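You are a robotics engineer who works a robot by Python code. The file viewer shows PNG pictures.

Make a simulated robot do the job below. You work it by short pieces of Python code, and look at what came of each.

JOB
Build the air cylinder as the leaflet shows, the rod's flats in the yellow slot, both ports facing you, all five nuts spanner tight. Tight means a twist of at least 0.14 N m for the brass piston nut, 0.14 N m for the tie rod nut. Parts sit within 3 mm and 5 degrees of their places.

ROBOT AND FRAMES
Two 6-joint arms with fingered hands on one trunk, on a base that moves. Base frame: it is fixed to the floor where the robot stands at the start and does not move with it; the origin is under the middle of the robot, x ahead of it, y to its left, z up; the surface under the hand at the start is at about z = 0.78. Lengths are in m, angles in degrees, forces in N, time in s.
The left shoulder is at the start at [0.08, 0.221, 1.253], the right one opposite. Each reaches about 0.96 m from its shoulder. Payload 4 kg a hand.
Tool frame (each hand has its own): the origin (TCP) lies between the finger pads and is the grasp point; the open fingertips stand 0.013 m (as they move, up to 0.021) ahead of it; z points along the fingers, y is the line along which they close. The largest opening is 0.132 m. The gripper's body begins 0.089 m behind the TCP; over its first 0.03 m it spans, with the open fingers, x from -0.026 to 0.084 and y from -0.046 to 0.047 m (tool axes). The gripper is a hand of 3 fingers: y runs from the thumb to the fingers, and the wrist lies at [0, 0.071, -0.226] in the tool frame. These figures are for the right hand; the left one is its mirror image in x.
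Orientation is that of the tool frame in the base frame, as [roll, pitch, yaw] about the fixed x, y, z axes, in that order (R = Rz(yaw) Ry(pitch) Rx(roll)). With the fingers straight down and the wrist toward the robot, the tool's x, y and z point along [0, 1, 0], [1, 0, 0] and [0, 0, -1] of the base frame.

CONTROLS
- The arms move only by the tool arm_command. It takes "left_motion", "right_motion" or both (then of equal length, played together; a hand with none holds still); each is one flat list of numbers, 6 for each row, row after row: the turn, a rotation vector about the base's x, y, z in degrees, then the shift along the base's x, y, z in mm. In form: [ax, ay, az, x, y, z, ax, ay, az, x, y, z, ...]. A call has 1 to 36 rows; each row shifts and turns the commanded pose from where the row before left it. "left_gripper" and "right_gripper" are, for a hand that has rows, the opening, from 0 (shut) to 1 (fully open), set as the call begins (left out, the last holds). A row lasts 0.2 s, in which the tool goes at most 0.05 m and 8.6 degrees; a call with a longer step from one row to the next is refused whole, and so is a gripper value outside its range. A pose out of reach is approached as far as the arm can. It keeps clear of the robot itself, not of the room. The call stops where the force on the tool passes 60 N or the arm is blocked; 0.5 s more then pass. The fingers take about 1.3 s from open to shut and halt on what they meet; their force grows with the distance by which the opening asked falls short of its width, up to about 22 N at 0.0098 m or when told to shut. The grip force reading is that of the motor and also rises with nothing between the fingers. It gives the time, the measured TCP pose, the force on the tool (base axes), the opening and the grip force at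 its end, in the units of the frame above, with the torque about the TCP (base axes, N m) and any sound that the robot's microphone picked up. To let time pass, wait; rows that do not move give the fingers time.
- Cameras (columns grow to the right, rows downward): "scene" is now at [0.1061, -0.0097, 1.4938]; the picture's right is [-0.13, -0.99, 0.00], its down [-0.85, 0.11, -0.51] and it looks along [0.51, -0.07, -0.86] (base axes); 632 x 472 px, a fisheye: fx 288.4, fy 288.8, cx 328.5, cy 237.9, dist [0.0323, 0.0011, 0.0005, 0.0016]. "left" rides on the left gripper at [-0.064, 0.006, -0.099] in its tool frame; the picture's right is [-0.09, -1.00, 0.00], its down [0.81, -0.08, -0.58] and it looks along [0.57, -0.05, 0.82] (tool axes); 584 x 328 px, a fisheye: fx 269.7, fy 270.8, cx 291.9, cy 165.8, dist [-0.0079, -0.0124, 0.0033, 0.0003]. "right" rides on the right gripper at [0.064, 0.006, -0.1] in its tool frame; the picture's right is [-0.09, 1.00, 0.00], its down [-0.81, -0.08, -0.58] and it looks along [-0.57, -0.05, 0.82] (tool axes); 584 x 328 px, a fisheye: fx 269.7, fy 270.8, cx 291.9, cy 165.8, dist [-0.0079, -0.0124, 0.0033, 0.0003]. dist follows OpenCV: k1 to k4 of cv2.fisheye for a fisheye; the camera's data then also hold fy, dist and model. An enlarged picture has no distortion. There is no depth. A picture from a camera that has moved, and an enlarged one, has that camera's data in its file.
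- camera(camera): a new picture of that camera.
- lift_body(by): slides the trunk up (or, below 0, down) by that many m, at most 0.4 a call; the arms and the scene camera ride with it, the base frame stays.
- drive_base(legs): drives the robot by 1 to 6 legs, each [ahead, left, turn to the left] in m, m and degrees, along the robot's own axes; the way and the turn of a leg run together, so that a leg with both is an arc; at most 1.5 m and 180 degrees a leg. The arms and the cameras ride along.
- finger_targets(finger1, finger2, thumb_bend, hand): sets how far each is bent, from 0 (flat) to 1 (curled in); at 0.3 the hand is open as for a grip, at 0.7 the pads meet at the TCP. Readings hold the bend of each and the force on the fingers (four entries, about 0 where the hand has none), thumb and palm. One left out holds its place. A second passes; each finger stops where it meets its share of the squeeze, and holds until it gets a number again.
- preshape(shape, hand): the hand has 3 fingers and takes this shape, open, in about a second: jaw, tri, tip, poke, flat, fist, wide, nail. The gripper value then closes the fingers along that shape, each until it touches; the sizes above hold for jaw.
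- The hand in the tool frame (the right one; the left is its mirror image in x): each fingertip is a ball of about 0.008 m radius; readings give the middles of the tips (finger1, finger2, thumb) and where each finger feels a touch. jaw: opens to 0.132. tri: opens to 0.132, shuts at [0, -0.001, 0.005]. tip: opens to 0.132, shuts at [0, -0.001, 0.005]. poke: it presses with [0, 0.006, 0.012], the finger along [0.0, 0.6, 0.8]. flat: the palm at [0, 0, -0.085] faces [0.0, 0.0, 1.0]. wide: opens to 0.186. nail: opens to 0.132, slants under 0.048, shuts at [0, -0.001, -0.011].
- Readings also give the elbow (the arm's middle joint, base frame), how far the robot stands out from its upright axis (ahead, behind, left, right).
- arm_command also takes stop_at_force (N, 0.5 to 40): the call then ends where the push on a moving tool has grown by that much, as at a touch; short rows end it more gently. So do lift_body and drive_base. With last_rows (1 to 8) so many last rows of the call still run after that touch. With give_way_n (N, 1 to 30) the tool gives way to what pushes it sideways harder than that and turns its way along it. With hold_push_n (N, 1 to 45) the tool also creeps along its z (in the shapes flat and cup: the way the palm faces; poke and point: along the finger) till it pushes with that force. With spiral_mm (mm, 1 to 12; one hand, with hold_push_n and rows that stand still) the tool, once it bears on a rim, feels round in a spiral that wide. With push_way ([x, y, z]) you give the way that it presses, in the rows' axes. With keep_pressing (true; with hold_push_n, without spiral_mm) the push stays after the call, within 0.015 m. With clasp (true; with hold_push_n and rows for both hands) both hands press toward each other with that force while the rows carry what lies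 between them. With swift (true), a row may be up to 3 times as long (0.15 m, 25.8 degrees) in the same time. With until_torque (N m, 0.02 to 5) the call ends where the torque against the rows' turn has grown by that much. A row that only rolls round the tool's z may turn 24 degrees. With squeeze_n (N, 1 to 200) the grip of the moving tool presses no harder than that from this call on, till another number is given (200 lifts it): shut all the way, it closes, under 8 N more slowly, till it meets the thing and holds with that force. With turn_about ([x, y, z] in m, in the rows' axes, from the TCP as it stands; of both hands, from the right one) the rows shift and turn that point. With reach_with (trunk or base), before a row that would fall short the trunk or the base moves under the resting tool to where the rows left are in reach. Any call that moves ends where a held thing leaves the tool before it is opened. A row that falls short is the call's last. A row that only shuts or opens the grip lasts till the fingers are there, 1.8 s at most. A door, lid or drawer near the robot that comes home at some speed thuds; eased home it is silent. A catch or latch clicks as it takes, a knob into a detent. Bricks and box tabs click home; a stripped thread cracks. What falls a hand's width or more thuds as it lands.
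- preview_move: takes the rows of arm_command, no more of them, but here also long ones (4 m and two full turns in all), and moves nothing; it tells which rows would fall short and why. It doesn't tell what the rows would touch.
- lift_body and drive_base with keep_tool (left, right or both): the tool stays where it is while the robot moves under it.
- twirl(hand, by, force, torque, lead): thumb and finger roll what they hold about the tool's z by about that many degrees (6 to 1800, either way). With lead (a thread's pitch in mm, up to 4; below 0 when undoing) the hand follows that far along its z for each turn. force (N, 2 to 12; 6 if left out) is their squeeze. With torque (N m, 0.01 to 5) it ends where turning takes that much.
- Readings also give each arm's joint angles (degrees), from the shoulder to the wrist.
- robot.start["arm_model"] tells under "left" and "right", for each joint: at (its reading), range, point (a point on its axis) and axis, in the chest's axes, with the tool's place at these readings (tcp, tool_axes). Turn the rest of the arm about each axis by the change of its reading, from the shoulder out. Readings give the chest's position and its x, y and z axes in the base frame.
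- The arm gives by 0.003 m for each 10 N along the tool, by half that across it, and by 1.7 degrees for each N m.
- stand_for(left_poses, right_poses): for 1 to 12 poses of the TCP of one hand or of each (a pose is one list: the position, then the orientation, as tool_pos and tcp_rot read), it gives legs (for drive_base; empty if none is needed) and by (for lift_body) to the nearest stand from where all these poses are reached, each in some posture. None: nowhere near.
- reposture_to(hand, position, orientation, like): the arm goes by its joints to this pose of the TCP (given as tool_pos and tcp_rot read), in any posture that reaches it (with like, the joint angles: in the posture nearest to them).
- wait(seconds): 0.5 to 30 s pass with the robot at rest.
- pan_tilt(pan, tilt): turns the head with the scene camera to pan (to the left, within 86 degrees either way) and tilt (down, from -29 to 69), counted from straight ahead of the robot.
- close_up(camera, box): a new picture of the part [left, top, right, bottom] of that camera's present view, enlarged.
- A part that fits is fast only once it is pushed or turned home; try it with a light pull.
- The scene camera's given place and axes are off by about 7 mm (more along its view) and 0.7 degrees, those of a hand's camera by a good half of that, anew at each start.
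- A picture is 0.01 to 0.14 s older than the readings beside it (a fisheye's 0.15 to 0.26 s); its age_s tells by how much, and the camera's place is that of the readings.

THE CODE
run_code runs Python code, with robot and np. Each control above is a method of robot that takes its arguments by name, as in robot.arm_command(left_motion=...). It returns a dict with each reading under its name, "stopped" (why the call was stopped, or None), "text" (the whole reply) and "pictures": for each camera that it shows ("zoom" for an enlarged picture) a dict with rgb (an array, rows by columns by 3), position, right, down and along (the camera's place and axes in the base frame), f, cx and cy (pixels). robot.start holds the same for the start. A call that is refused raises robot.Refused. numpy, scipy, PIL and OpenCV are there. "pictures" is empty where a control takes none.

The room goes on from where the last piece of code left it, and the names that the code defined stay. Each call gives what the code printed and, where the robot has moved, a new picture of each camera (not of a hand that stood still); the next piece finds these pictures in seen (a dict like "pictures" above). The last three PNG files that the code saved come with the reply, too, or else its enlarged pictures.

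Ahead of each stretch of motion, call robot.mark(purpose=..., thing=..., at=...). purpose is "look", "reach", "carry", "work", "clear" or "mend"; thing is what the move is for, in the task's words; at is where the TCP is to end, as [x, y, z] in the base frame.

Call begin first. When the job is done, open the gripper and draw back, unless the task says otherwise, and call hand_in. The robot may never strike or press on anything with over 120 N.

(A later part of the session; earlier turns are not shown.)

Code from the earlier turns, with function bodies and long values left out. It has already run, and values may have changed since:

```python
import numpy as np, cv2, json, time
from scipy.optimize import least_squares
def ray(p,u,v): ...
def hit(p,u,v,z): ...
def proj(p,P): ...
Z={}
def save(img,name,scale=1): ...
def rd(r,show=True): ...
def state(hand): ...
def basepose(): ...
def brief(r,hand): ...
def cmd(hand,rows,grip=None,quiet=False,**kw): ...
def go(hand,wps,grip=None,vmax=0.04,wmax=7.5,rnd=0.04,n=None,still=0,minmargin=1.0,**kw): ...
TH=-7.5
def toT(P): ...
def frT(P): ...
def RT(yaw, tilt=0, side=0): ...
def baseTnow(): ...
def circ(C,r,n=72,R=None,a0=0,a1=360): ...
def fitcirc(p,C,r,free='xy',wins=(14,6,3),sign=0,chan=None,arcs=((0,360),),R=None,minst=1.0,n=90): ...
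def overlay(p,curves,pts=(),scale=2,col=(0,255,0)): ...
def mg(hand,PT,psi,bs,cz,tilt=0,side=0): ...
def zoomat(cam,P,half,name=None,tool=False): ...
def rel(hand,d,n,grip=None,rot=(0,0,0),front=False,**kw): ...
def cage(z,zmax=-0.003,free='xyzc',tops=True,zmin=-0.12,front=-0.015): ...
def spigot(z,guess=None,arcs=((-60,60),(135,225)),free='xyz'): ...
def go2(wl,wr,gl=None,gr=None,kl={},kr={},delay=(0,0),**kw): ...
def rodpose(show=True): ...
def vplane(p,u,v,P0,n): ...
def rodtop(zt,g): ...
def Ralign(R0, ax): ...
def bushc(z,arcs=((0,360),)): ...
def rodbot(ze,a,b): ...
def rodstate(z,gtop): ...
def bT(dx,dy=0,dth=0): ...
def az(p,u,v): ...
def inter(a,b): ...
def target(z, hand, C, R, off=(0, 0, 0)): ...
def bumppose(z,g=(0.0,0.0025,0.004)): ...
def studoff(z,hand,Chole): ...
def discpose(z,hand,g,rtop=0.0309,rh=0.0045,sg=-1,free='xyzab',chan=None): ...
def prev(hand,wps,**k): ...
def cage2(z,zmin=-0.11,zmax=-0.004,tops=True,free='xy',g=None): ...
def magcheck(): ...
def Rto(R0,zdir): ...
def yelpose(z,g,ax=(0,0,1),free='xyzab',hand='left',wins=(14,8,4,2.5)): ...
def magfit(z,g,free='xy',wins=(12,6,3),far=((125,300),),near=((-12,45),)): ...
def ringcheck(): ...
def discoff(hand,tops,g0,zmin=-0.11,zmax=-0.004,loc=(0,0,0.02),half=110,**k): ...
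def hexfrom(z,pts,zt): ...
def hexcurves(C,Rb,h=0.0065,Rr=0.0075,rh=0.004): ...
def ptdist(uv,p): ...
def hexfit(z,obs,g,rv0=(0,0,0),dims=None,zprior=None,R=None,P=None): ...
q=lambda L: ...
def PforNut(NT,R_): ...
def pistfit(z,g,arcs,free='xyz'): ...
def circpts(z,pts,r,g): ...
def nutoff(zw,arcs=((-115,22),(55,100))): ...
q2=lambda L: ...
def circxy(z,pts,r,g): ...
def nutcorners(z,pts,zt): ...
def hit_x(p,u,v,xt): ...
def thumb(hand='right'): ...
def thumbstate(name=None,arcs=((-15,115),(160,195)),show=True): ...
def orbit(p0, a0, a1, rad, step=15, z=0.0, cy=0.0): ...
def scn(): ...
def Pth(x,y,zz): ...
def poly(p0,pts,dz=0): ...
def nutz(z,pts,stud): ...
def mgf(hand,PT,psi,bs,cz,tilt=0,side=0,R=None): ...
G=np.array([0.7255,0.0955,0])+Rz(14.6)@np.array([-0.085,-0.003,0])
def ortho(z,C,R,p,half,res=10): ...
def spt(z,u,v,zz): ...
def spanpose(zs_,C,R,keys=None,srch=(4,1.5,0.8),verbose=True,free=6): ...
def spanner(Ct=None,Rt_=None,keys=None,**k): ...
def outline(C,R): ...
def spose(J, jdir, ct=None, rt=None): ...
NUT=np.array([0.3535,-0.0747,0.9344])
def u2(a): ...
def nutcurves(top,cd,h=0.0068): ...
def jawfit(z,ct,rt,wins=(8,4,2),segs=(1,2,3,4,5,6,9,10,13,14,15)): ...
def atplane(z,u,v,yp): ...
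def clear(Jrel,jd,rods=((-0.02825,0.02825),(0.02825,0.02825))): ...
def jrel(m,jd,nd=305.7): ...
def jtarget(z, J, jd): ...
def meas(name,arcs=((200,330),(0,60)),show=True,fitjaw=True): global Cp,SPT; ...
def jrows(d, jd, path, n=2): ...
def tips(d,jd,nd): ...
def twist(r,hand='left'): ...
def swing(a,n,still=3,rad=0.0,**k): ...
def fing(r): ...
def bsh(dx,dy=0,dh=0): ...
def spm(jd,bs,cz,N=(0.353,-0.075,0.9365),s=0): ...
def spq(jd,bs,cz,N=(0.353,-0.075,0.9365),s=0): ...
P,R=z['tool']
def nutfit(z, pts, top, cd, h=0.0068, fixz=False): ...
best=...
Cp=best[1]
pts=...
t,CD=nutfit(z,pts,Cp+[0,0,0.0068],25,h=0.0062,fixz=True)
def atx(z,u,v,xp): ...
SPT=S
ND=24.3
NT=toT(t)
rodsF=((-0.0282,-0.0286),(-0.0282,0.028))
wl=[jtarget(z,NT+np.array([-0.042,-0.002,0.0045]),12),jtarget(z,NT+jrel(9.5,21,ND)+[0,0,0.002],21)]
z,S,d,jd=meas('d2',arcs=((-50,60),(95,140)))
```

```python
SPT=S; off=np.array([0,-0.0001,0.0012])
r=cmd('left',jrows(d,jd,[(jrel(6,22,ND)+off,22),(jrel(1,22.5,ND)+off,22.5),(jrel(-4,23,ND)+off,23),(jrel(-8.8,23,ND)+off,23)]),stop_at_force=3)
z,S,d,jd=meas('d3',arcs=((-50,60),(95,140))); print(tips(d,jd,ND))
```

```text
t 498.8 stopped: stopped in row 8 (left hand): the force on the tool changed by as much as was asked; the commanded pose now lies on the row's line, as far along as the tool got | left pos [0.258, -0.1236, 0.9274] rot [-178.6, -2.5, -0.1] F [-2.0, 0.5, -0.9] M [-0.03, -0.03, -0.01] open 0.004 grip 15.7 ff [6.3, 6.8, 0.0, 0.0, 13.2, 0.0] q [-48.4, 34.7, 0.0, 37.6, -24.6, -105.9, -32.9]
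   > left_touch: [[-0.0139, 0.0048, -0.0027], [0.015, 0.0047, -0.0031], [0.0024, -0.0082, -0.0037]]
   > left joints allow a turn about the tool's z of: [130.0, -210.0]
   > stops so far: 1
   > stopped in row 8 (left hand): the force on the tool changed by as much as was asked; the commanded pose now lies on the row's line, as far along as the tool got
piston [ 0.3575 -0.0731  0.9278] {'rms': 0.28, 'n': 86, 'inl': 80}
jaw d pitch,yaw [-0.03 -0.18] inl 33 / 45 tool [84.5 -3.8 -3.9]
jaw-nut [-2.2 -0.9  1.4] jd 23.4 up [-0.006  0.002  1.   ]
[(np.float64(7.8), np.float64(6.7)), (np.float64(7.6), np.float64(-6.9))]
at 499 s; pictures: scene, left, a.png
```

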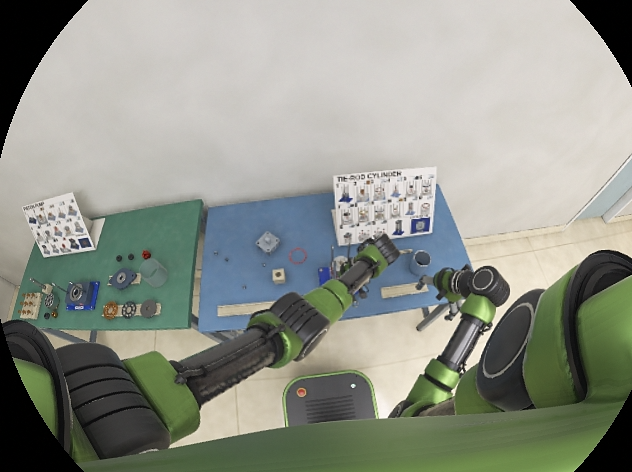

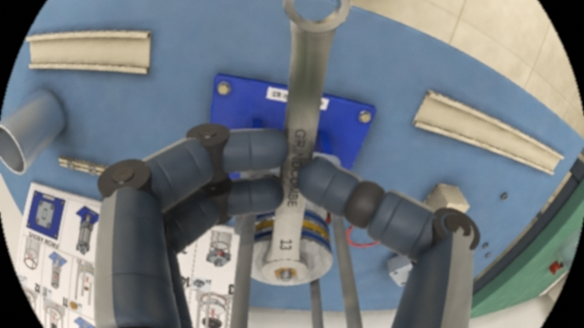

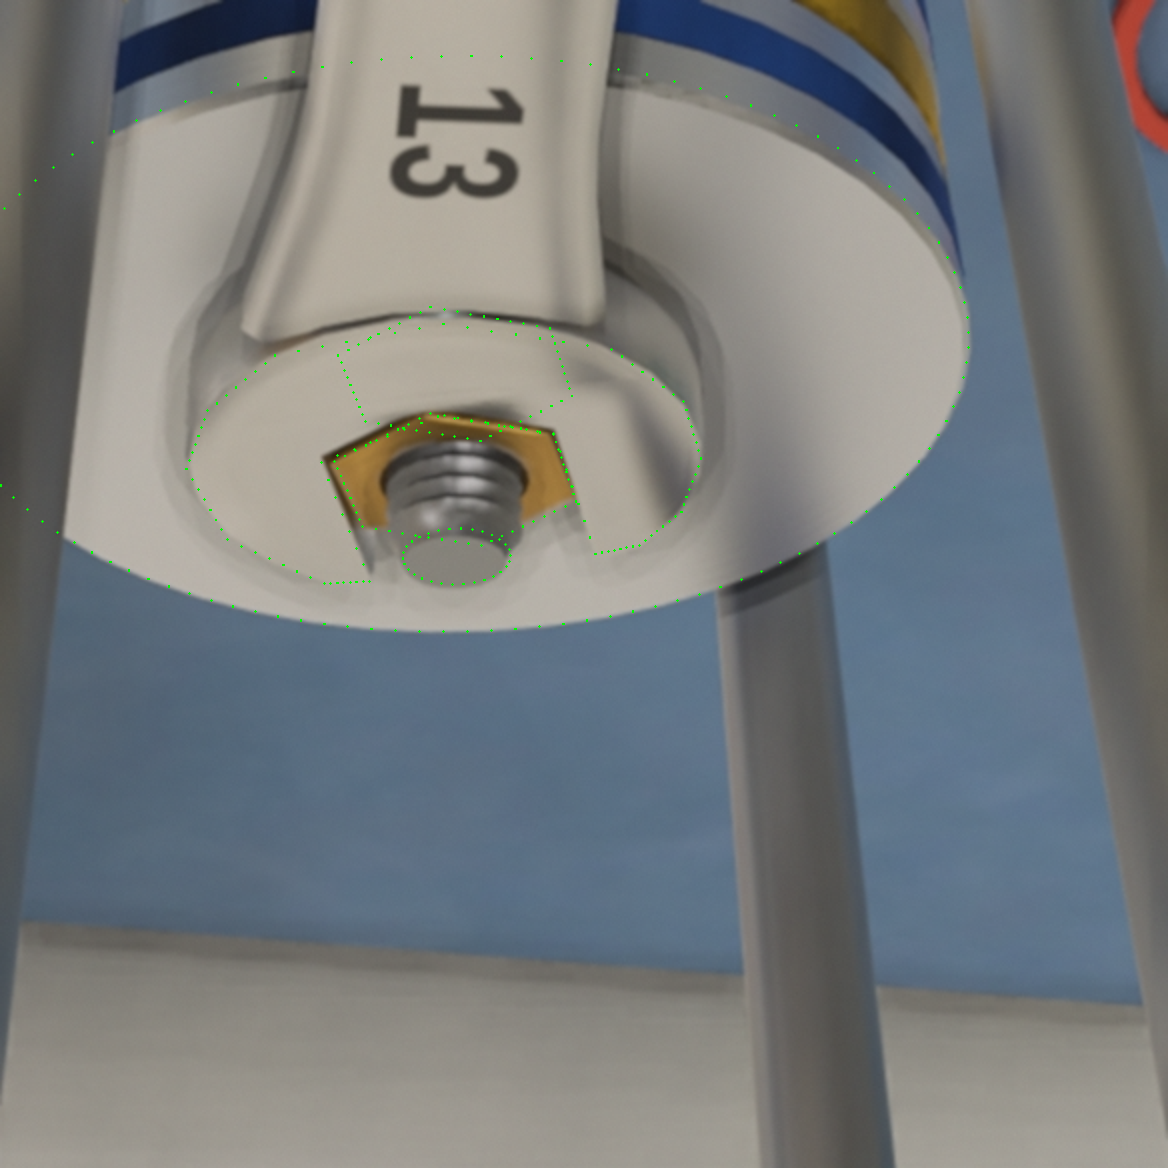

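```python
SPT=S; tot=0
for a in (12,10,8,6):
    r=swing(-a,max(a//2,3),still=0,rad=-0.5 if tot==0 else 0,stop_at_force=4); tot+=a; print('total',tot,'fingers',fing(r))
    if r['stopped'] or max(twist(r),fing(r))>0.2: break
z=zoomat('left',Cp+[0,0,0.007],45,'d4'); save(z,'a.png')
```

```text
t 500.4 stopped: None | left pos [0.2581, -0.1061, 0.9269] rot [-178.4, -2.5, -11.9] F [-0.4, -0.7, -0.4] M [-0.02, 0.0, 0.09] open 0.004 grip 15.9 ff [6.9, 6.5, 0.1, 0.1, 12.8, 0.1] q [-48.5, 27.9, 0.0, 49.2, -31.1, -104.9, -45.5]
   > left_touch: [[-0.0151, 0.0046, -0.0032], [0.0129, 0.0054, -0.0033], [0.0038, -0.0082, -0.003]]
   > left joints allow a turn about the tool's z of: [120.0, -220.0]
   > stops so far: 1
TWIST 0.154 M 0.09 F along -0.32 F tang 0.75 Fz -0.4
total 12 fingers 0.075
TWIST 0.154 M 0.09 F along -0.32 F tang 0.75 Fz -0.4
t 502.1 stopped: None | left pos [0.2608, -0.0912, 0.9287] rot [-178.6, -2.5, -22.1] F [-0.5, 0.2, -1.1] M [0.02, 0.05, 0.13] open 0.0038 grip 15.4 ff [7.0, 6.3, 0.0, 0.0, 13.0, 0.1] q [-48.1, 23.1, 0.0, 56.9, -35.6, -101.6, -56.2]
   > left_touch: [[-0.0157, 0.0052, -0.0031], [0.0111, 0.0049, -0.0033], [0.0042, -0.0078, -0.0029]]
   > left joints allow a turn about the tool's z of: [110.0, -230.0]
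   > stops so far: 1
TWIST 0.128 M 0.13 F along -0.64 F tang -0.02 Fz -1.1
total 22 fingers 0.054
TWIST 0.128 M 0.13 F along -0.64 F tang -0.02 Fz -1.1
t 503.4 stopped: None | left pos [0.2652, -0.0823, 0.927] rot [-178.4, -2.5, -29.8] F [-1.7, 0.0, -0.8] M [0.0, -0.01, 0.16] open 0.0038 grip 16.0 ff [7.5, 6.3, 0.0, 0.0, 12.9, 0.1] q [-47.5, 20.1, 0.0, 61.3, -38.4, -97.9, -63.7]
   > left_touch: [[-0.0159, 0.0049, -0.0033], [0.0108, 0.0052, -0.0032], [0.0049, -0.008, -0.0037]]
   > left joints allow a turn about the tool's z of: [100.0, -240.0]
   > stops so far: 1
TWIST 0.226 M 0.16 F along -1.58 F tang 0.78 Fz -0.8
total 30 fingers 0.11
TWIST 0.226 M 0.16 F along -1.58 F tang 0.78 Fz -0.8
at 503 s; pictures: scene, left, a.png
```

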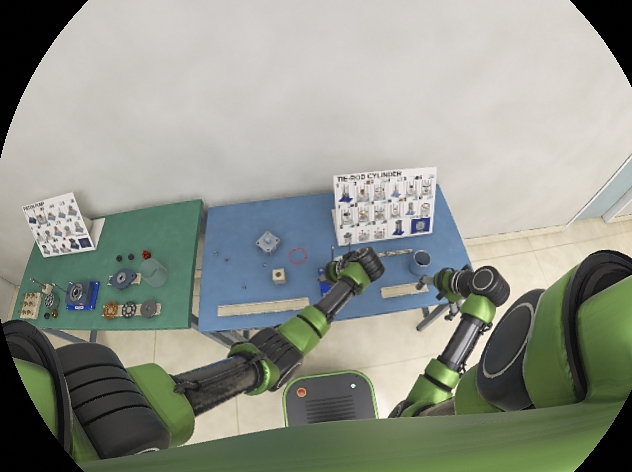

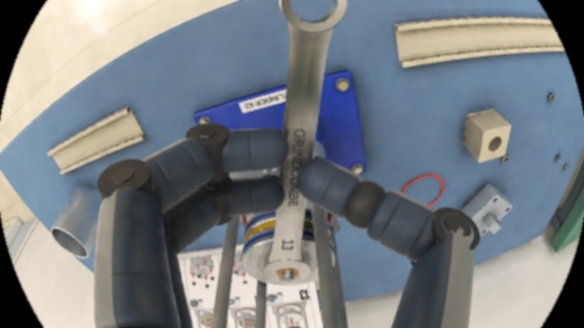

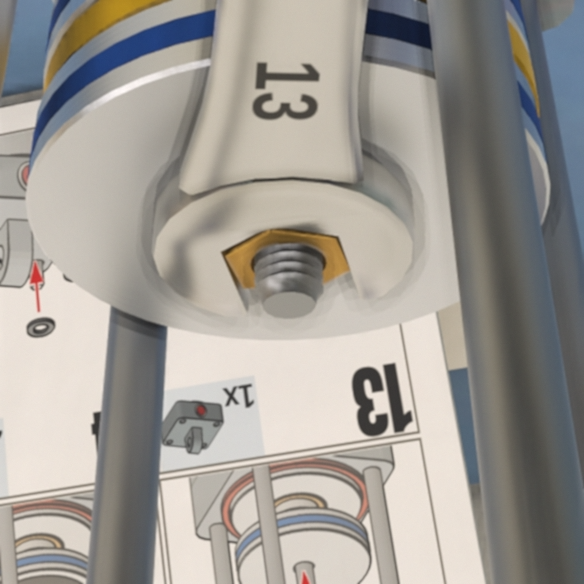

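```python
def fing(r):
    f=r['left_finger forces']; t=r['left_touch']; L=SPT[0][0]
    try: return round(f[0]*(L-t[0][0])+f[1]*(L-t[1][0])-f[4]*(L-t[2][0])+0.017,3)
    except Exception as e: return None
print(r['left_touch'],fing(r))
P,R=state('left'); print('jd',np.degrees(np.arctan2(*toT(R@SPT[1][:,0])[1::-1])))
r=swing(-6,4,still=0,stop_at_force=4); print('fingers',fing(r))
for k in range(2):
    r2=rd(robot.wait(seconds=0.6),False); twist(r2); print(fing(r2))
z,S,d,jd=meas('d5',arcs=((-50,60),(195,260)))
```

```text
[[-0.0159, 0.0049, -0.0033], [0.0108, 0.0052, -0.0032], [0.0049, -0.008, -0.0037]] 0.207
jd -6.303271762575014
t 504.8 stopped: None | left pos [0.2709, -0.0741, 0.9279] rot [-178.5, -2.6, -35.9] F [-1.7, 0.2, -0.8] M [-0.04, -0.02, 0.15] open 0.0038 grip 15.8 ff [7.9, 6.6, 0.0, 0.0, 13.3, 0.0] q [-46.7, 17.8, 0.0, 64.8, -39.9, -94.3, -69.7]
   > left_touch: [[-0.0162, 0.0048, -0.0031], [0.0102, 0.0052, -0.0023], [0.0047, -0.008, -0.0026]]
   > left joints allow a turn about the tool's z of: [90.0, -250.0]
   > stops so far: 1
TWIST 0.215 M 0.15 F along -1.6 F tang 0.77 Fz -0.8
fingers 0.242
TWIST 0.245 M 0.11 F along -2.77 F tang 1.59 Fz -0.84
0.26
TWIST 0.276 M 0.14 F along -3.19 F tang 1.61 Fz -0.46
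0.246
piston [ 0.3548 -0.0752  0.9298] {'rms': 0.24, 'n': 46, 'inl': 40}
jaw d pitch,yaw [-0.46 -0.83] inl 22 / 32 tool [84.5 -5.  -3.2]
jaw-nut [-1.4  0.2  0.3] jd 348.2 up [0.004 0.002 1.   ]
at 506 s; pictures: scene, left, a.png
```

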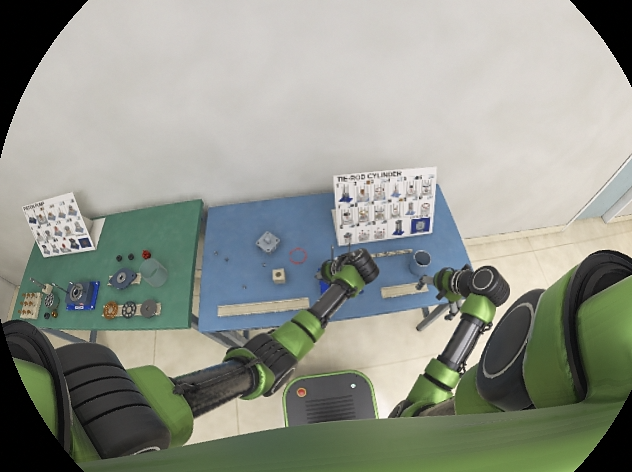

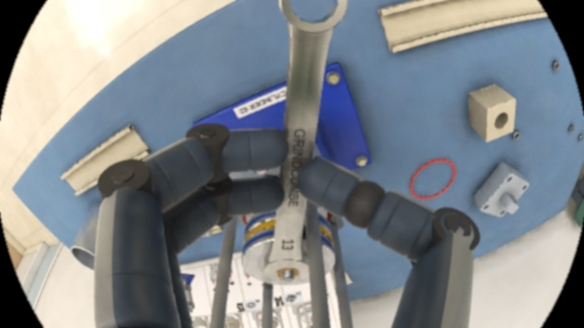

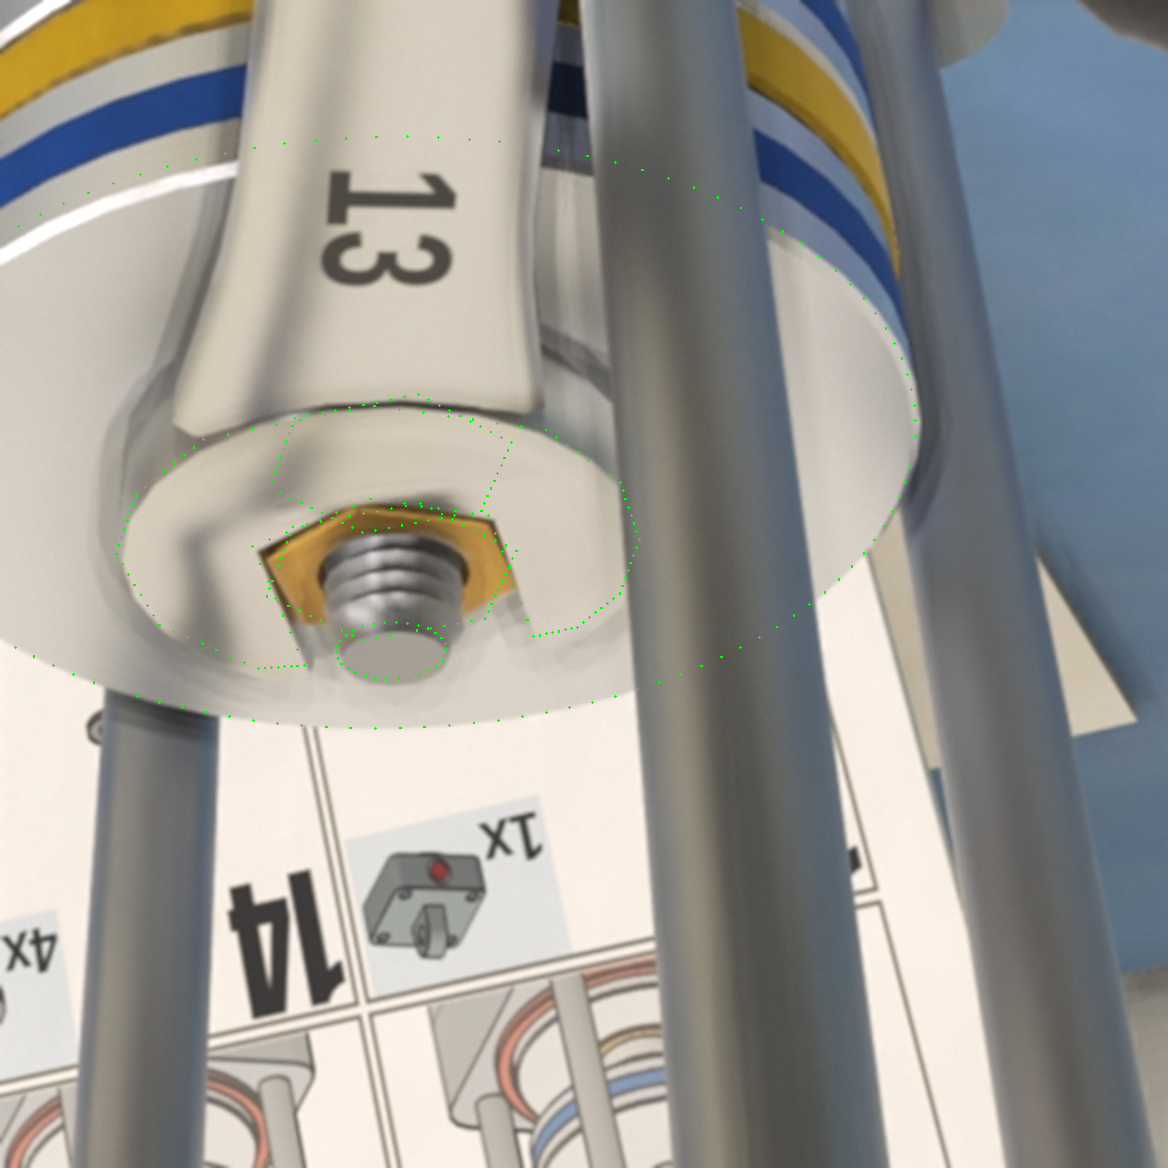

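```python
def BT(x,y): v=frT([x,y,0]); return (v[0],v[1],TH)
def rn(hand,PT,bs,cz,tilt=0,side=0,lim=4):
    ok=[p for p in range(-180,360,5) if (hand=='right' and p<180 or hand=='left' and p>=0) and mg(hand,PT,p,bs,cz,tilt,side)>=lim]
    out=[];s=None
    for p in ok:
        if s is None: s=e=p
        elif p==e+5: e=p
        else: out.append((s,e)); s=e=p
    if s is not None: out.append((s,e))
    return out
for bx,by,cz in [(0.067,-0.078,1.52),(0.067,-0.078,1.58),(0.0,-0.078,1.52),(0.0,-0.078,1.58),(0.03,0.0,1.55)]:
    bs=BT(bx,by); print('--',bx,by,cz)
    print(' R tube',rn('right',[0.363,-0.412,0.86],bs,cz),'fix1.13',rn('right',[0.354,-0.073,1.13],bs,cz),'fix.96',rn('right',[0.354,-0.073,0.96],bs,cz),'wash',rn('right',[0.434,-0.244,0.79],bs,cz))
    print(' L ring',rn('left',[0.48,0.077,0.795],bs,cz),'cap',rn('left',[0.556,0.198,0.83],bs,cz),'fix1.1',rn('left',[0.354,-0.074,1.1],bs,cz),'fix1.0',rn('left',[0.354,-0.074,1.0],bs,cz),'nut',rn('left',[0.55,0.44,0.778],bs,cz),rn('left',[0.373,0.307,0.778],bs,cz),'span',mg('left',[0.644,0.071,0.779],14.6,bs,cz),mg('left',[0.615,0.064,0.779],14.6,bs,cz))
```

```text
-- 0.067 -0.078 1.52
 R tube [(-180, -125), (-110, 0), (125, 175)] fix1.13 [(-95, -75), (-10, 10)] fix.96 [(-135, -55), (-30, 50)] wash [(-180, -85), (-70, 70), (130, 175)]
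 L ring [(0, 55), (105, 250), (265, 355)] cap [(0, 65), (135, 270), (285, 355)] fix1.1 [(160, 210), (235, 285)] fix1.0 [(140, 215), (235, 310)] nut [(0, 30), (220, 300), (315, 355)] [(0, 110), (140, 300), (315, 355)] span -99 -99
-- 0.067 -0.078 1.58
 R tube [(-180, -125), (-110, 25), (100, 175)] fix1.13 [(-110, -55), (-30, 25)] fix.96 [(-150, -50), (-35, 65)] wash [(-180, -85), (-75, 175)]
 L ring [(0, 250), (265, 355)] cap [(0, 270), (285, 355)] fix1.1 [(150, 210), (235, 300)] fix1.0 [(125, 215), (235, 320)] nut [(295, 300), (310, 320)] [(0, 300), (310, 355)] span -99 -99
-- 0.0 -0.078 1.52
 R tube [(-180, -120), (-105, 5), (130, 175)] fix1.13 [(-105, -65), (-35, 5)] fix.96 [(-145, -60), (-40, 45)] wash [(-180, -90), (-75, 175)]
 L ring [(0, 250), (270, 355)] cap [(0, 270), (285, 355)] fix1.1 [(170, 215), (245, 295)] fix1.0 [(145, 220), (245, 315)] nut [(265, 295), (310, 340)] [(0, 290), (305, 355)] span -99 -99
-- 0.0 -0.078 1.58
 R tube [(-180, -120), (-105, 30), (105, 175)] fix1.13 [(-120, -65), (-35, 20)] fix.96 [(-160, -60), (-40, 60)] wash [(-180, -90), (-75, 175)]
 L ring [(0, 30), (135, 255), (265, 355)] cap [(0, 15), (180, 270), (285, 355)] fix1.1 [(155, 220), (245, 310)] fix1.0 [(135, 220), (240, 330)] nut [] [(0, 295), (305, 355)] span -99 -99
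-- 0.03 0.0 1.55
 R tube [(-180, -135), (-120, 0), (105, 175)] fix1.13 [(-120, -90), (-25, 5)] fix.96 [(-155, -70), (-50, 40)] wash [(-180, -100), (-85, 175)]
 L ring [(0, 240), (255, 355)] cap [(0, 260), (275, 355)] fix1.1 [(145, 205), (235, 295)] fix1.0 [(125, 210), (230, 315)] nut [(0, 0), (230, 290), (305, 355)] [(0, 280), (295, 355)] span -99 -99
at 506 s; pictures: none, as the robot has not moved
```

```python
robot.mark(purpose="clear",thing="spanner off the brass piston nut",at=frT([0.2,-0.05,0.935]).tolist())
jd=347.5; d0=np.zeros(3)
rows=jrows(d0,jd,[(-0.002*u2(351),351),(-0.016*u2(351)+[0,0,0.0015],351),(np.array([-0.035,0.003,0.003]),356),(np.array([-0.065,0.004,0.008]),358)],n=2)
r=cmd('left',rows,stop_at_force=6)
if not r['stopped']:
    robot.mark(purpose="carry",thing="spanner back to its place",at=frT([G[0],G[1],0.779]).tolist())
    wl=[(frT([0.21,0.02,0.95]),RT(-15)),(frT([0.37,0.19,0.97]),RT(0))]
    print(prev('left',wl,vmax=0.03,wmax=6))
    r=go('left',wl,vmax=0.03,wmax=6,rnd=0.05)
    ct,rt,a=spanner()
    save(zoomat('right',frT([0.353,-0.073,0.935]),10),'a.png')
```

```text
t 509.7 stopped: None | left pos [0.1987, -0.0744, 0.9361] rot [-178.5, -2.3, -25.5] F [0.2, -0.3, -1.1] M [0.0, 0.01, -0.01] open 0.0037 grip 16.3 ff [6.5, 7.2, 0.1, 0.0, 14.0, 0.1] q [-53.4, 13.2, 0.0, 72.7, -35.9, -107.6, -58.4]
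   > left_touch: [[-0.0142, 0.0049, -0.0025], [0.0143, 0.005, -0.0028], [0.0032, -0.0077, -0.0031]]
   > left joints allow a turn about the tool's z of: [110.0, -20.0]
   > stops so far: 1
((np.float64(6.2), np.float64(4.8), array([ -16.,   18.,    0.,   72.,  -39., -100.,  -78.])), 12, 'every row is in reach')
t 512.5 stopped: None | left pos [0.3923, 0.1406, 0.97] rot [179.7, 0.0, -7.7] F [-0.2, -1.1, -1.0] M [-0.01, 0.0, 0.02] open 0.0037 grip 16.2 ff [6.4, 6.9, 0.0, 0.0, 13.4, 0.0] q [-15.8, 17.0, 0.0, 73.6, -38.7, -100.2, -78.3]
   > left_touch: [[-0.0133, 0.0049, -0.0029], [0.0158, 0.0055, -0.0033], [0.0031, -0.0089, -0.003]]
   > left joints allow a turn about the tool's z of: [90.0, -30.0]
   > stops so far: 1
{'jr': 0.99, 'jl': 0.99, 'tr': 0.96, 'tl': 0.99, '13': 1.0, 'G': 0.66, 'BE': 0.96} res 3.9
jaw in tool [84.8 -4.1 -3.2] jaw dir/up in tool [ 0.961 -0.272  0.044] [ 0.03  -0.055 -0.998] | bench [0.4567 0.1939 0.9767] dir 15.6 up [0.031 0.061 0.998]
at 513 s; pictures: scene, left, a.png
```

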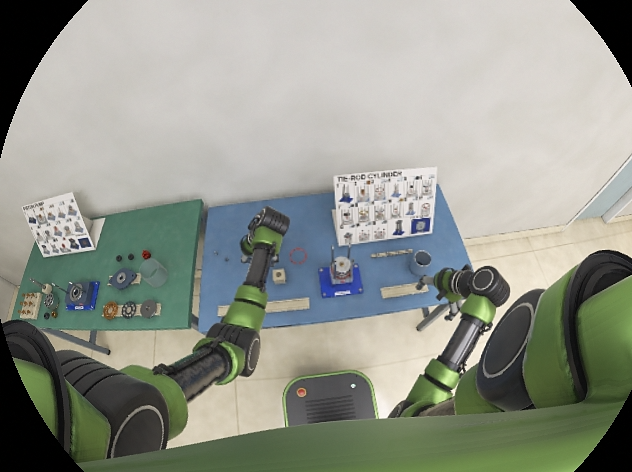

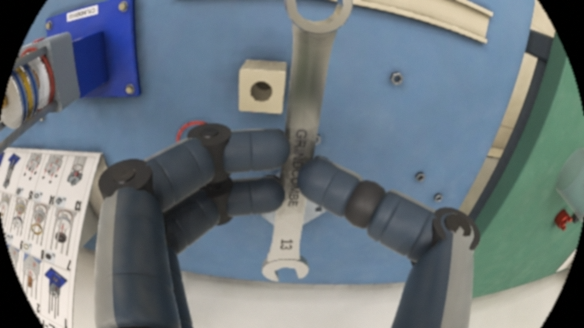

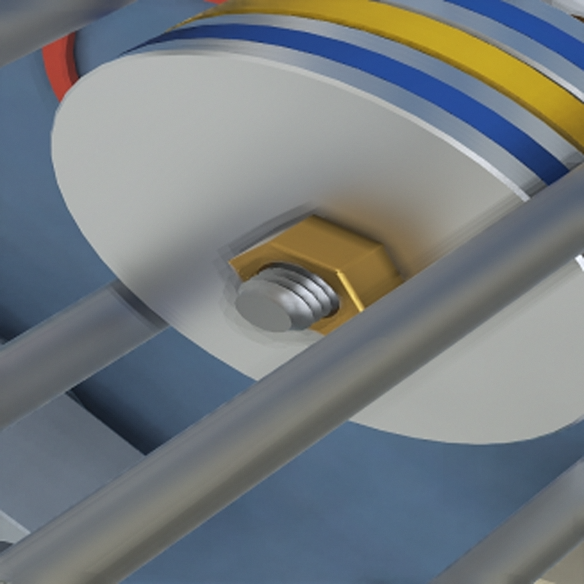

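```python
SPT=(ct,rt)
bt=baseTnow(); r=rd(robot.drive_base(legs=[[0.067-bt[0],-0.078-bt[1],0]])); print(baseTnow())
if not r['stopped']:
    r=rd(robot.lift_body(by=-0.10)); brief(r,'left'); brief(r,'right'); print(basepose(),toT(state('left')[0]),toT(state('right')[0]))
```

```text
t 515.1 stopped: None
(np.float64(0.06941081181839051), np.float64(-0.07881433862712947), np.float64(0.14047200266397564))
t 517.0 stopped: None
t 517.0 stopped: None | left pos [0.6259, -0.0003, 0.8706] rot [179.7, 0.0, -7.7] F [1.2, -0.5, -1.9] M [0.0, 0.01, -0.02] open 0.0037 grip 16.4 ff [7.0, 6.4, 0.1, 0.1, 13.4, 0.0] q [-15.8, 17.1, 0.0, 73.5, -38.7, -100.2, -78.3]
   > left_touch: [[-0.0131, 0.0043, -0.0029], [0.0152, 0.0048, -0.0032], [0.0013, -0.0083, -0.0023]]
   > stops so far: 1
t 517.0 stopped: None | right pos [0.3284, -0.4637, 0.9583] rot [179.9, 0.0, -62.6] F [-0.6, 0.5, -0.2] M [-0.02, -0.01, -0.05] open 0.1042 grip 0.1 ff [0.0, 0.1, 0.0, 0.0, 0.0, 0.1] q [42.0, -20.6, 0.0, 128.8, 39.0, -95.7, 111.6]
   > left_touch: [[-0.0131, 0.0043, -0.0029], [0.0152, 0.0048, -0.0032], [0.0013, -0.0083, -0.0023]]
   > stops so far: 1
((np.float64(0.056729657187786886), -0.0864, np.float64(-7.359527997336024)), 1.4797) [0.6206 0.0814 0.8706] [ 0.3861 -0.4169  0.9583]
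at 517 s; pictures: scene, right, left
```

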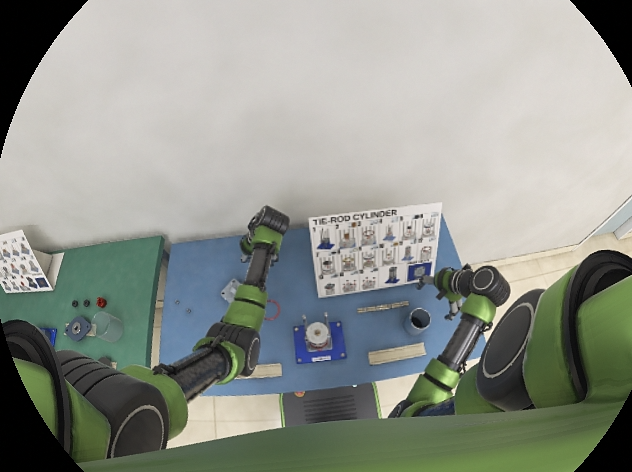

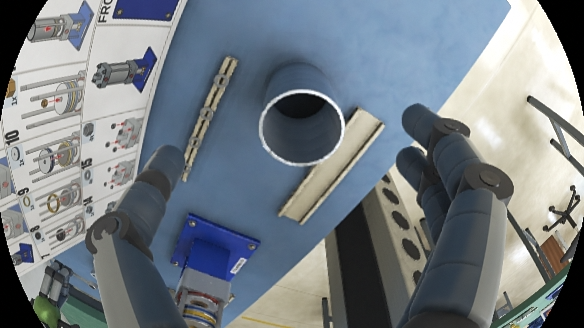

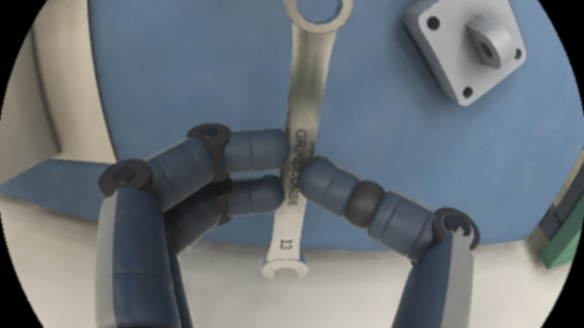

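```python
wl=[spose([0.7225,0.0947,0.82],30.8),spose([0.7225,0.0947,0.793],30.8)]
print(prev('left',wl,vmax=0.02,wmax=6,rnd=0.02))
r=go('left',wl,vmax=0.02,wmax=6,rnd=0.02)
r=rel('left',[0,0,-0.010],6,stop_at_force=2.5)
```

```text
((np.float64(15.2), np.float64(9.3), array([-17.,  34.,   0.,  31., -36., -90., -49.])), 6, 'every row is in reach')
t 518.7 stopped: None | left pos [0.6451, -0.015, 0.7867] rot [-176.8, -1.5, 7.5] F [-0.1, 0.0, -1.0] M [-0.02, -0.01, -0.01] open 0.0037 grip 15.9 ff [7.0, 6.2, 0.0, 0.0, 13.4, 0.1] q [-17.3, 32.8, 0.0, 33.0, -36.1, -91.0, -49.5]
   > left_touch: [[-0.0121, 0.0049, -0.0025], [0.0157, 0.0049, -0.0025], [0.0021, -0.0076, -0.0022]]
   > left joints allow a turn about the tool's z of: [110.0, -10.0]
   > stops so far: 1
t 520.5 stopped: stopped in row 6 (left hand): the force on the tool changed by as much as was asked; the commanded pose now lies on the row's line, as far along as the tool got | left pos [0.6469, -0.0159, 0.7811] rot [-176.9, -1.5, 7.5] F [-0.3, 0.1, 0.3] M [0.01, 0.03, -0.02] open 0.0036 grip 16.0 ff [7.6, 6.3, 0.0, 0.0, 14.5, 0.0] q [-17.3, 34.9, 0.0, 28.0, -36.2, -88.6, -47.8]
   > left_touch: [[-0.0113, 0.0055, -0.0029], [0.0154, 0.0055, -0.0022], [0.001, -0.0087, -0.0035]]
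   > left joints allow a turn about the tool's z of: [110.0, -10.0]
   > stops so far: 1
   > stopped in row 6 (left hand): the force on the tool changed by as much as was asked; the commanded pose now lies on the row's line, as far along as the tool got
at 520 s; pictures: scene, left
```

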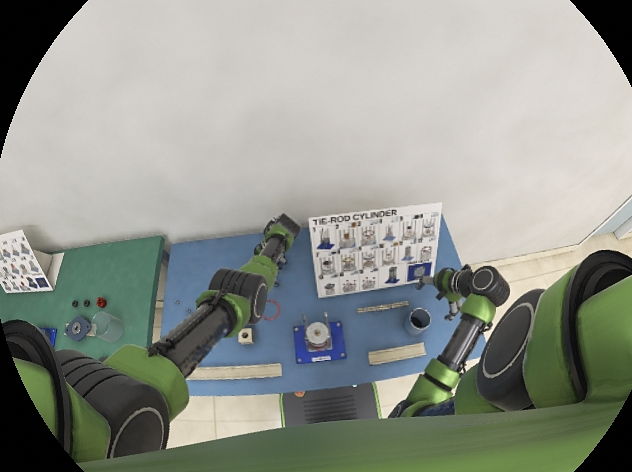

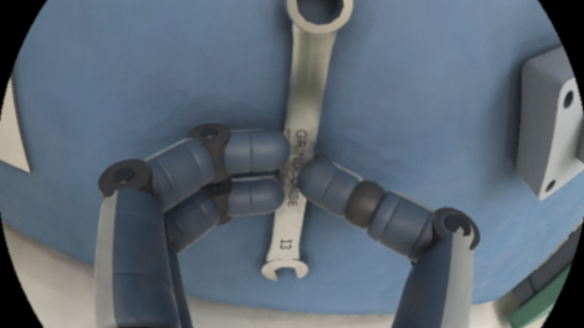

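```python
robot.mark(purpose="clear",thing="spanner",at=(state('left')[0]+[0,0,0.09]).tolist())
r=cmd('left',[0.0]*6*2,grip=0.22,squeeze_n=200)
zt=zoomat('right',frT([0.363,-0.412,0.86]),70,'tube1'); save(zt,'a.png',1.5)
for nm in ('leaf','leaflet'): 
    print([k for k in Z if nm in k])
print(list(Z.keys())[:60])
```

```text
t 522.6 stopped: None | left pos [0.6453, -0.0151, 0.7808] rot [-176.9, -1.5, 7.4] F [-0.1, -0.3, 0.3] M [-0.03, -0.03, -0.01] open 0.0283 grip 0.2 ff [0.0, 0.0, 0.1, 0.0, 0.1, 0.0] q [-17.2, 33.9, 0.0, 30.0, -36.2, -89.3, -48.5]
   > left_mean force: [0.15, -0.08, -0.18]
   > right_mean force: [0.13, -0.04, 0.03]
   > left joints allow a turn about the tool's z of: [110.0, -10.0]
   > stops so far: 1
['s1_leafL', 's1_leafR', 'r1_leaf', 's2_leafL', 's2_leafR', 'l3_leaf', 's3_leafTR', 's4_leaf', 's5_leaf', 'r6_leaf']
[]
['s0_fix', 's0_rod', 's0_cap', 's0_span', 's0_wash', 's0_oring', 's0_disc', 'l0_disc', 'l0_disc2', 'r0_fix270', 'r0_fix250', 's1_leafL', 's1_leafR', 's1_cap', 'l1_cap', 'r1_leaf', 's2_leafL', 's2_leafR', 's2_L', 's2_R', 'l2', 's2_tube', 's2_yel', 's2_fix', 's2_rod', 's3_L', 's3_R', 'l3_bush', 'l3_leaf', 's3_legR', 's3_legL', 's3_base', 'l3_col', 's3_leafTR', 'r3_wall', 's3_wall', 's3_wallL', 'r4_bush', 's4_leaf', 'r5_bush', 'r5_mag', 'r5_all', 'r5_stand', 's5_hand', 's5_leaf', 's5_fix', 'r6_bush', 'r6_mag', 'r6_leaf', 'r6_front', 's6_fix', 's6_R', 's6_L', 'r6_wall', 's7_wall', 's7_end', 's7_gap', 'r7_both', 'r7_mag', 'r7_bush']
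at 523 s; pictures: scene, left, a.png
```

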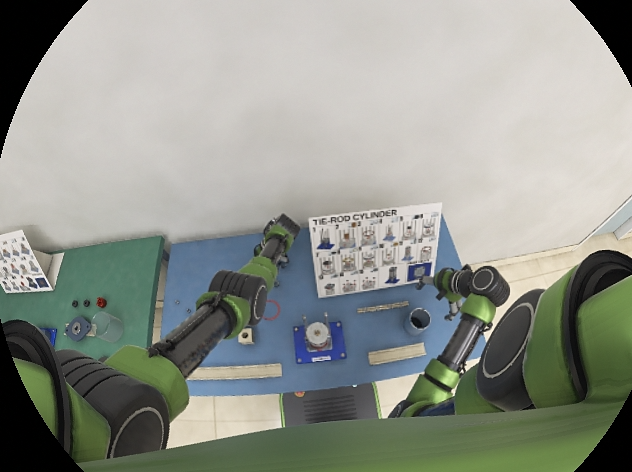

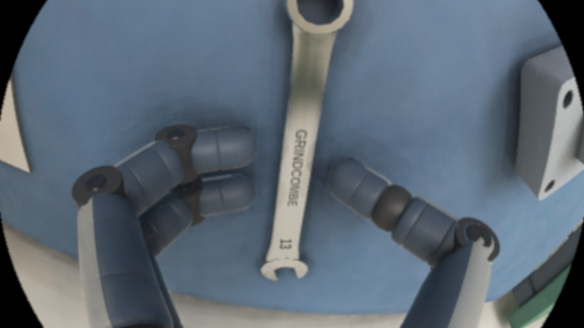

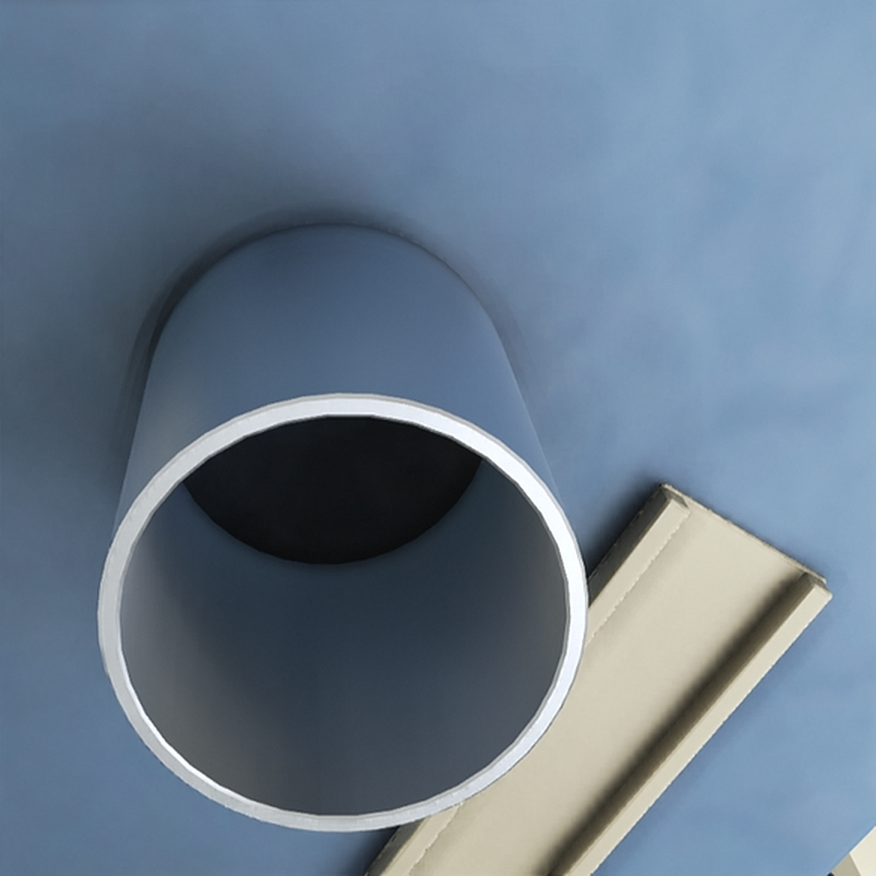

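```python
bo=[(165,320),(210,265),(265,235),(330,223),(400,235),(455,270),(495,320)]; bi=[(185,487),(215,525),(265,555),(325,565),(385,553),(440,520),(478,468)]
to=[(97,610),(340,393),(589,600),(345,831)]; ti=[(119,612),(340,415),(568,600),(345,813)]
def f(x):
    c=np.array([x[0],x[1]]); o=[]
    for pts,zz,r_ in ((bo,0.7804,x[2]),(bi,0.7804,x[3]),(to,x[4],x[2]),(ti,x[4],x[3])):
        for u,v in pts: o.append(np.linalg.norm(hit(zt,u/1.5,v/1.5,zz)[:2]-c)-r_)
    return np.array(o)*1000
c0=frT([0.363,-0.412,0]); s=least_squares(f,[c0[0],c0[1],0.034,0.031,0.878]); print(toT([s.x[0],s.x[1],s.x[4]]),s.x[2:4]*2000,s.fun.round(1))
TUBE=np.array([s.x[0],s.x[1],s.x[4]])
C1,r1,i=fitcirc(zt,TUBE,s.x[2],'xyr',wins=(5,2.5),sign=-1); print(toT(C1),r1*2000,i)
C2,r2_,i=fitcirc(zt,TUBE,s.x[3],'xyr',wins=(5,2.5),sign=1); print(toT(C2),r2_*2000,i)
a=zoomat('scene',frT([0.545,-0.30,0.845]),45); b=zoomat('scene',frT([0.57,-0.42,0.88]),30); save(a,'a.png',1.5); save(b,'b.png',1.5)
```

```text
[ 0.3624 -0.3905  0.8687] [69.4715 63.1346] [ 0.1  0.1 -0.2 -0.2  0.  -0.   0.4 -0.1  0.2  0.2 -0.  -0.2 -0.1 -0.1  0.1 -0.2  0.   0.   0.2  0.   0.3 -0.2]
[ 0.3626 -0.3904  0.8687] 69.04024004536893 {'rms': 0.35, 'n': 90, 'inl': 87}
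[ 0.3624 -0.3905  0.8687] 63.44202230305782 {'rms': 0.28, 'n': 90, 'inl': 77}
at 523 s; pictures: a.png, b.png
```

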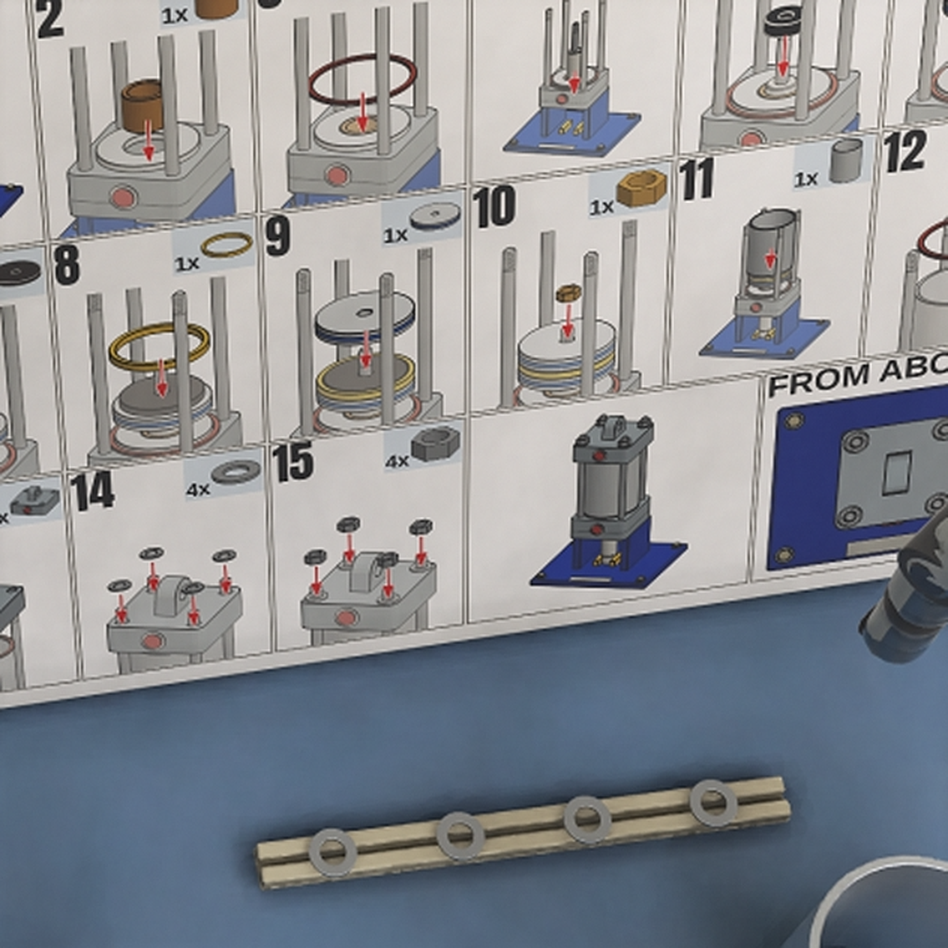

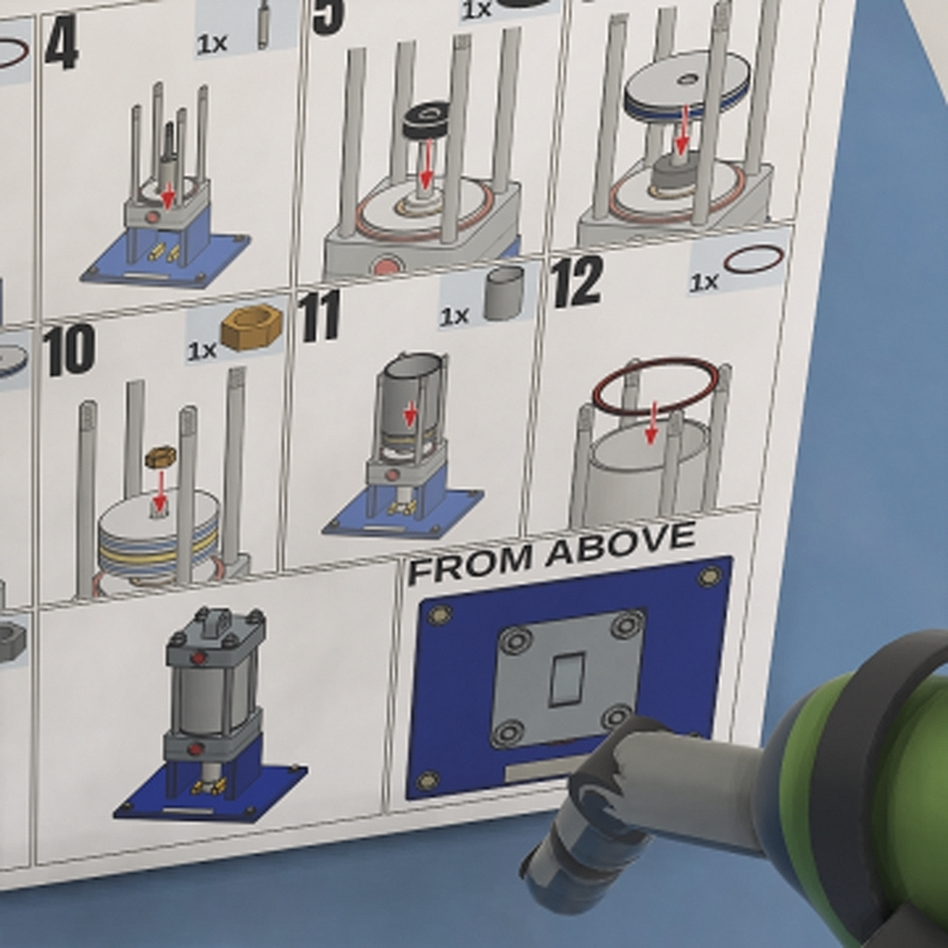

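```python
r=rd(robot.lift_body(by=0.09)); print(basepose())
TB=toT(TUBE); RG=np.array([0.48,0.077,0.782])
wr=[(frT([TB[0],TB[1],0.93]),RT(-8)),(frT([TB[0],TB[1],0.90]),RT(-3))]
wl=[(frT([0.58,0.075,0.865]),RT(70)),(frT([0.52,0.075,0.86]),RT(130)),(frT([RG[0],RG[1],0.835]),RT(180))]
print(prev('right',wr,vmax=0.025)); print(prev('left',wl,wmax=8.4))
robot.mark(purpose="reach",thing="tube",at=frT([TB[0],TB[1],0.862]).tolist())
r=go2(wl,wr,gl=0.66,gr=0.70,kl=dict(wmax=8.4),kr=dict(vmax=0.015,wmax=5))
print(r['left_fingertips'],r['right_fingertips'])
zt=zoomat('right',TUBE,95,'tube2'); save(zt,'a.png')
```

```text
t 524.4 stopped: None
((np.float64(0.057629657187786884), -0.0859, np.float64(-7.359527997336024)), 1.5693)
((np.float64(7.9), np.float64(7.0), array([  38.,  -17.,    0.,  101.,   33., -107.,   58.])), 9, 'every row is in reach')
((np.float64(4.3), np.float64(7.4), array([  1.,  -4.,   0.,  77.,  41., -78.,  79.])), 21, 'every row is in reach')
t 529.2 stopped: None | left pos [0.4874, 0.0154, 0.8349] rot [179.8, -0.3, 172.6] F [-0.4, 0.1, -0.2] M [0.01, 0.0, 0.02] open 0.088 grip 0.1 ff [0.0, 0.0, 0.0, 0.0, 0.0, 0.1] q [0.6, -3.5, 0.0, 77.6, 40.8, -78.4, 79.3]
   > left joints allow a turn about the tool's z of: [270.0, -70.0]
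   > right joints allow a turn about the tool's z of: [50.0, -20.0]
   > stops so far: 1
t 529.2 stopped: None | right pos [0.3082, -0.4336, 0.8989] rot [179.9, 0.1, -10.6] F [-0.1, 0.0, 0.5] M [-0.01, 0.01, 0.01] open 0.093 grip 0.1 ff [0.0, 0.0, 0.1, 0.1, 0.0, 0.1] q [37.9, -16.8, 0.0, 100.9, 33.4, -106.6, 58.6]
   > left joints allow a turn about the tool's z of: [270.0, -70.0]
   > right joints allow a turn about the tool's z of: [50.0, -20.0]
   > stops so far: 1
[[-0.0118, 0.0513, 0.0058], [0.0121, 0.0514, 0.0058], [-0.0007, -0.0527, 0.0042]] [[0.0123, 0.0532, 0.0047], [-0.0125, 0.0539, 0.0044], [0.0005, -0.0548, 0.0043]]
at 529 s; pictures: scene, right, left, a.png
```

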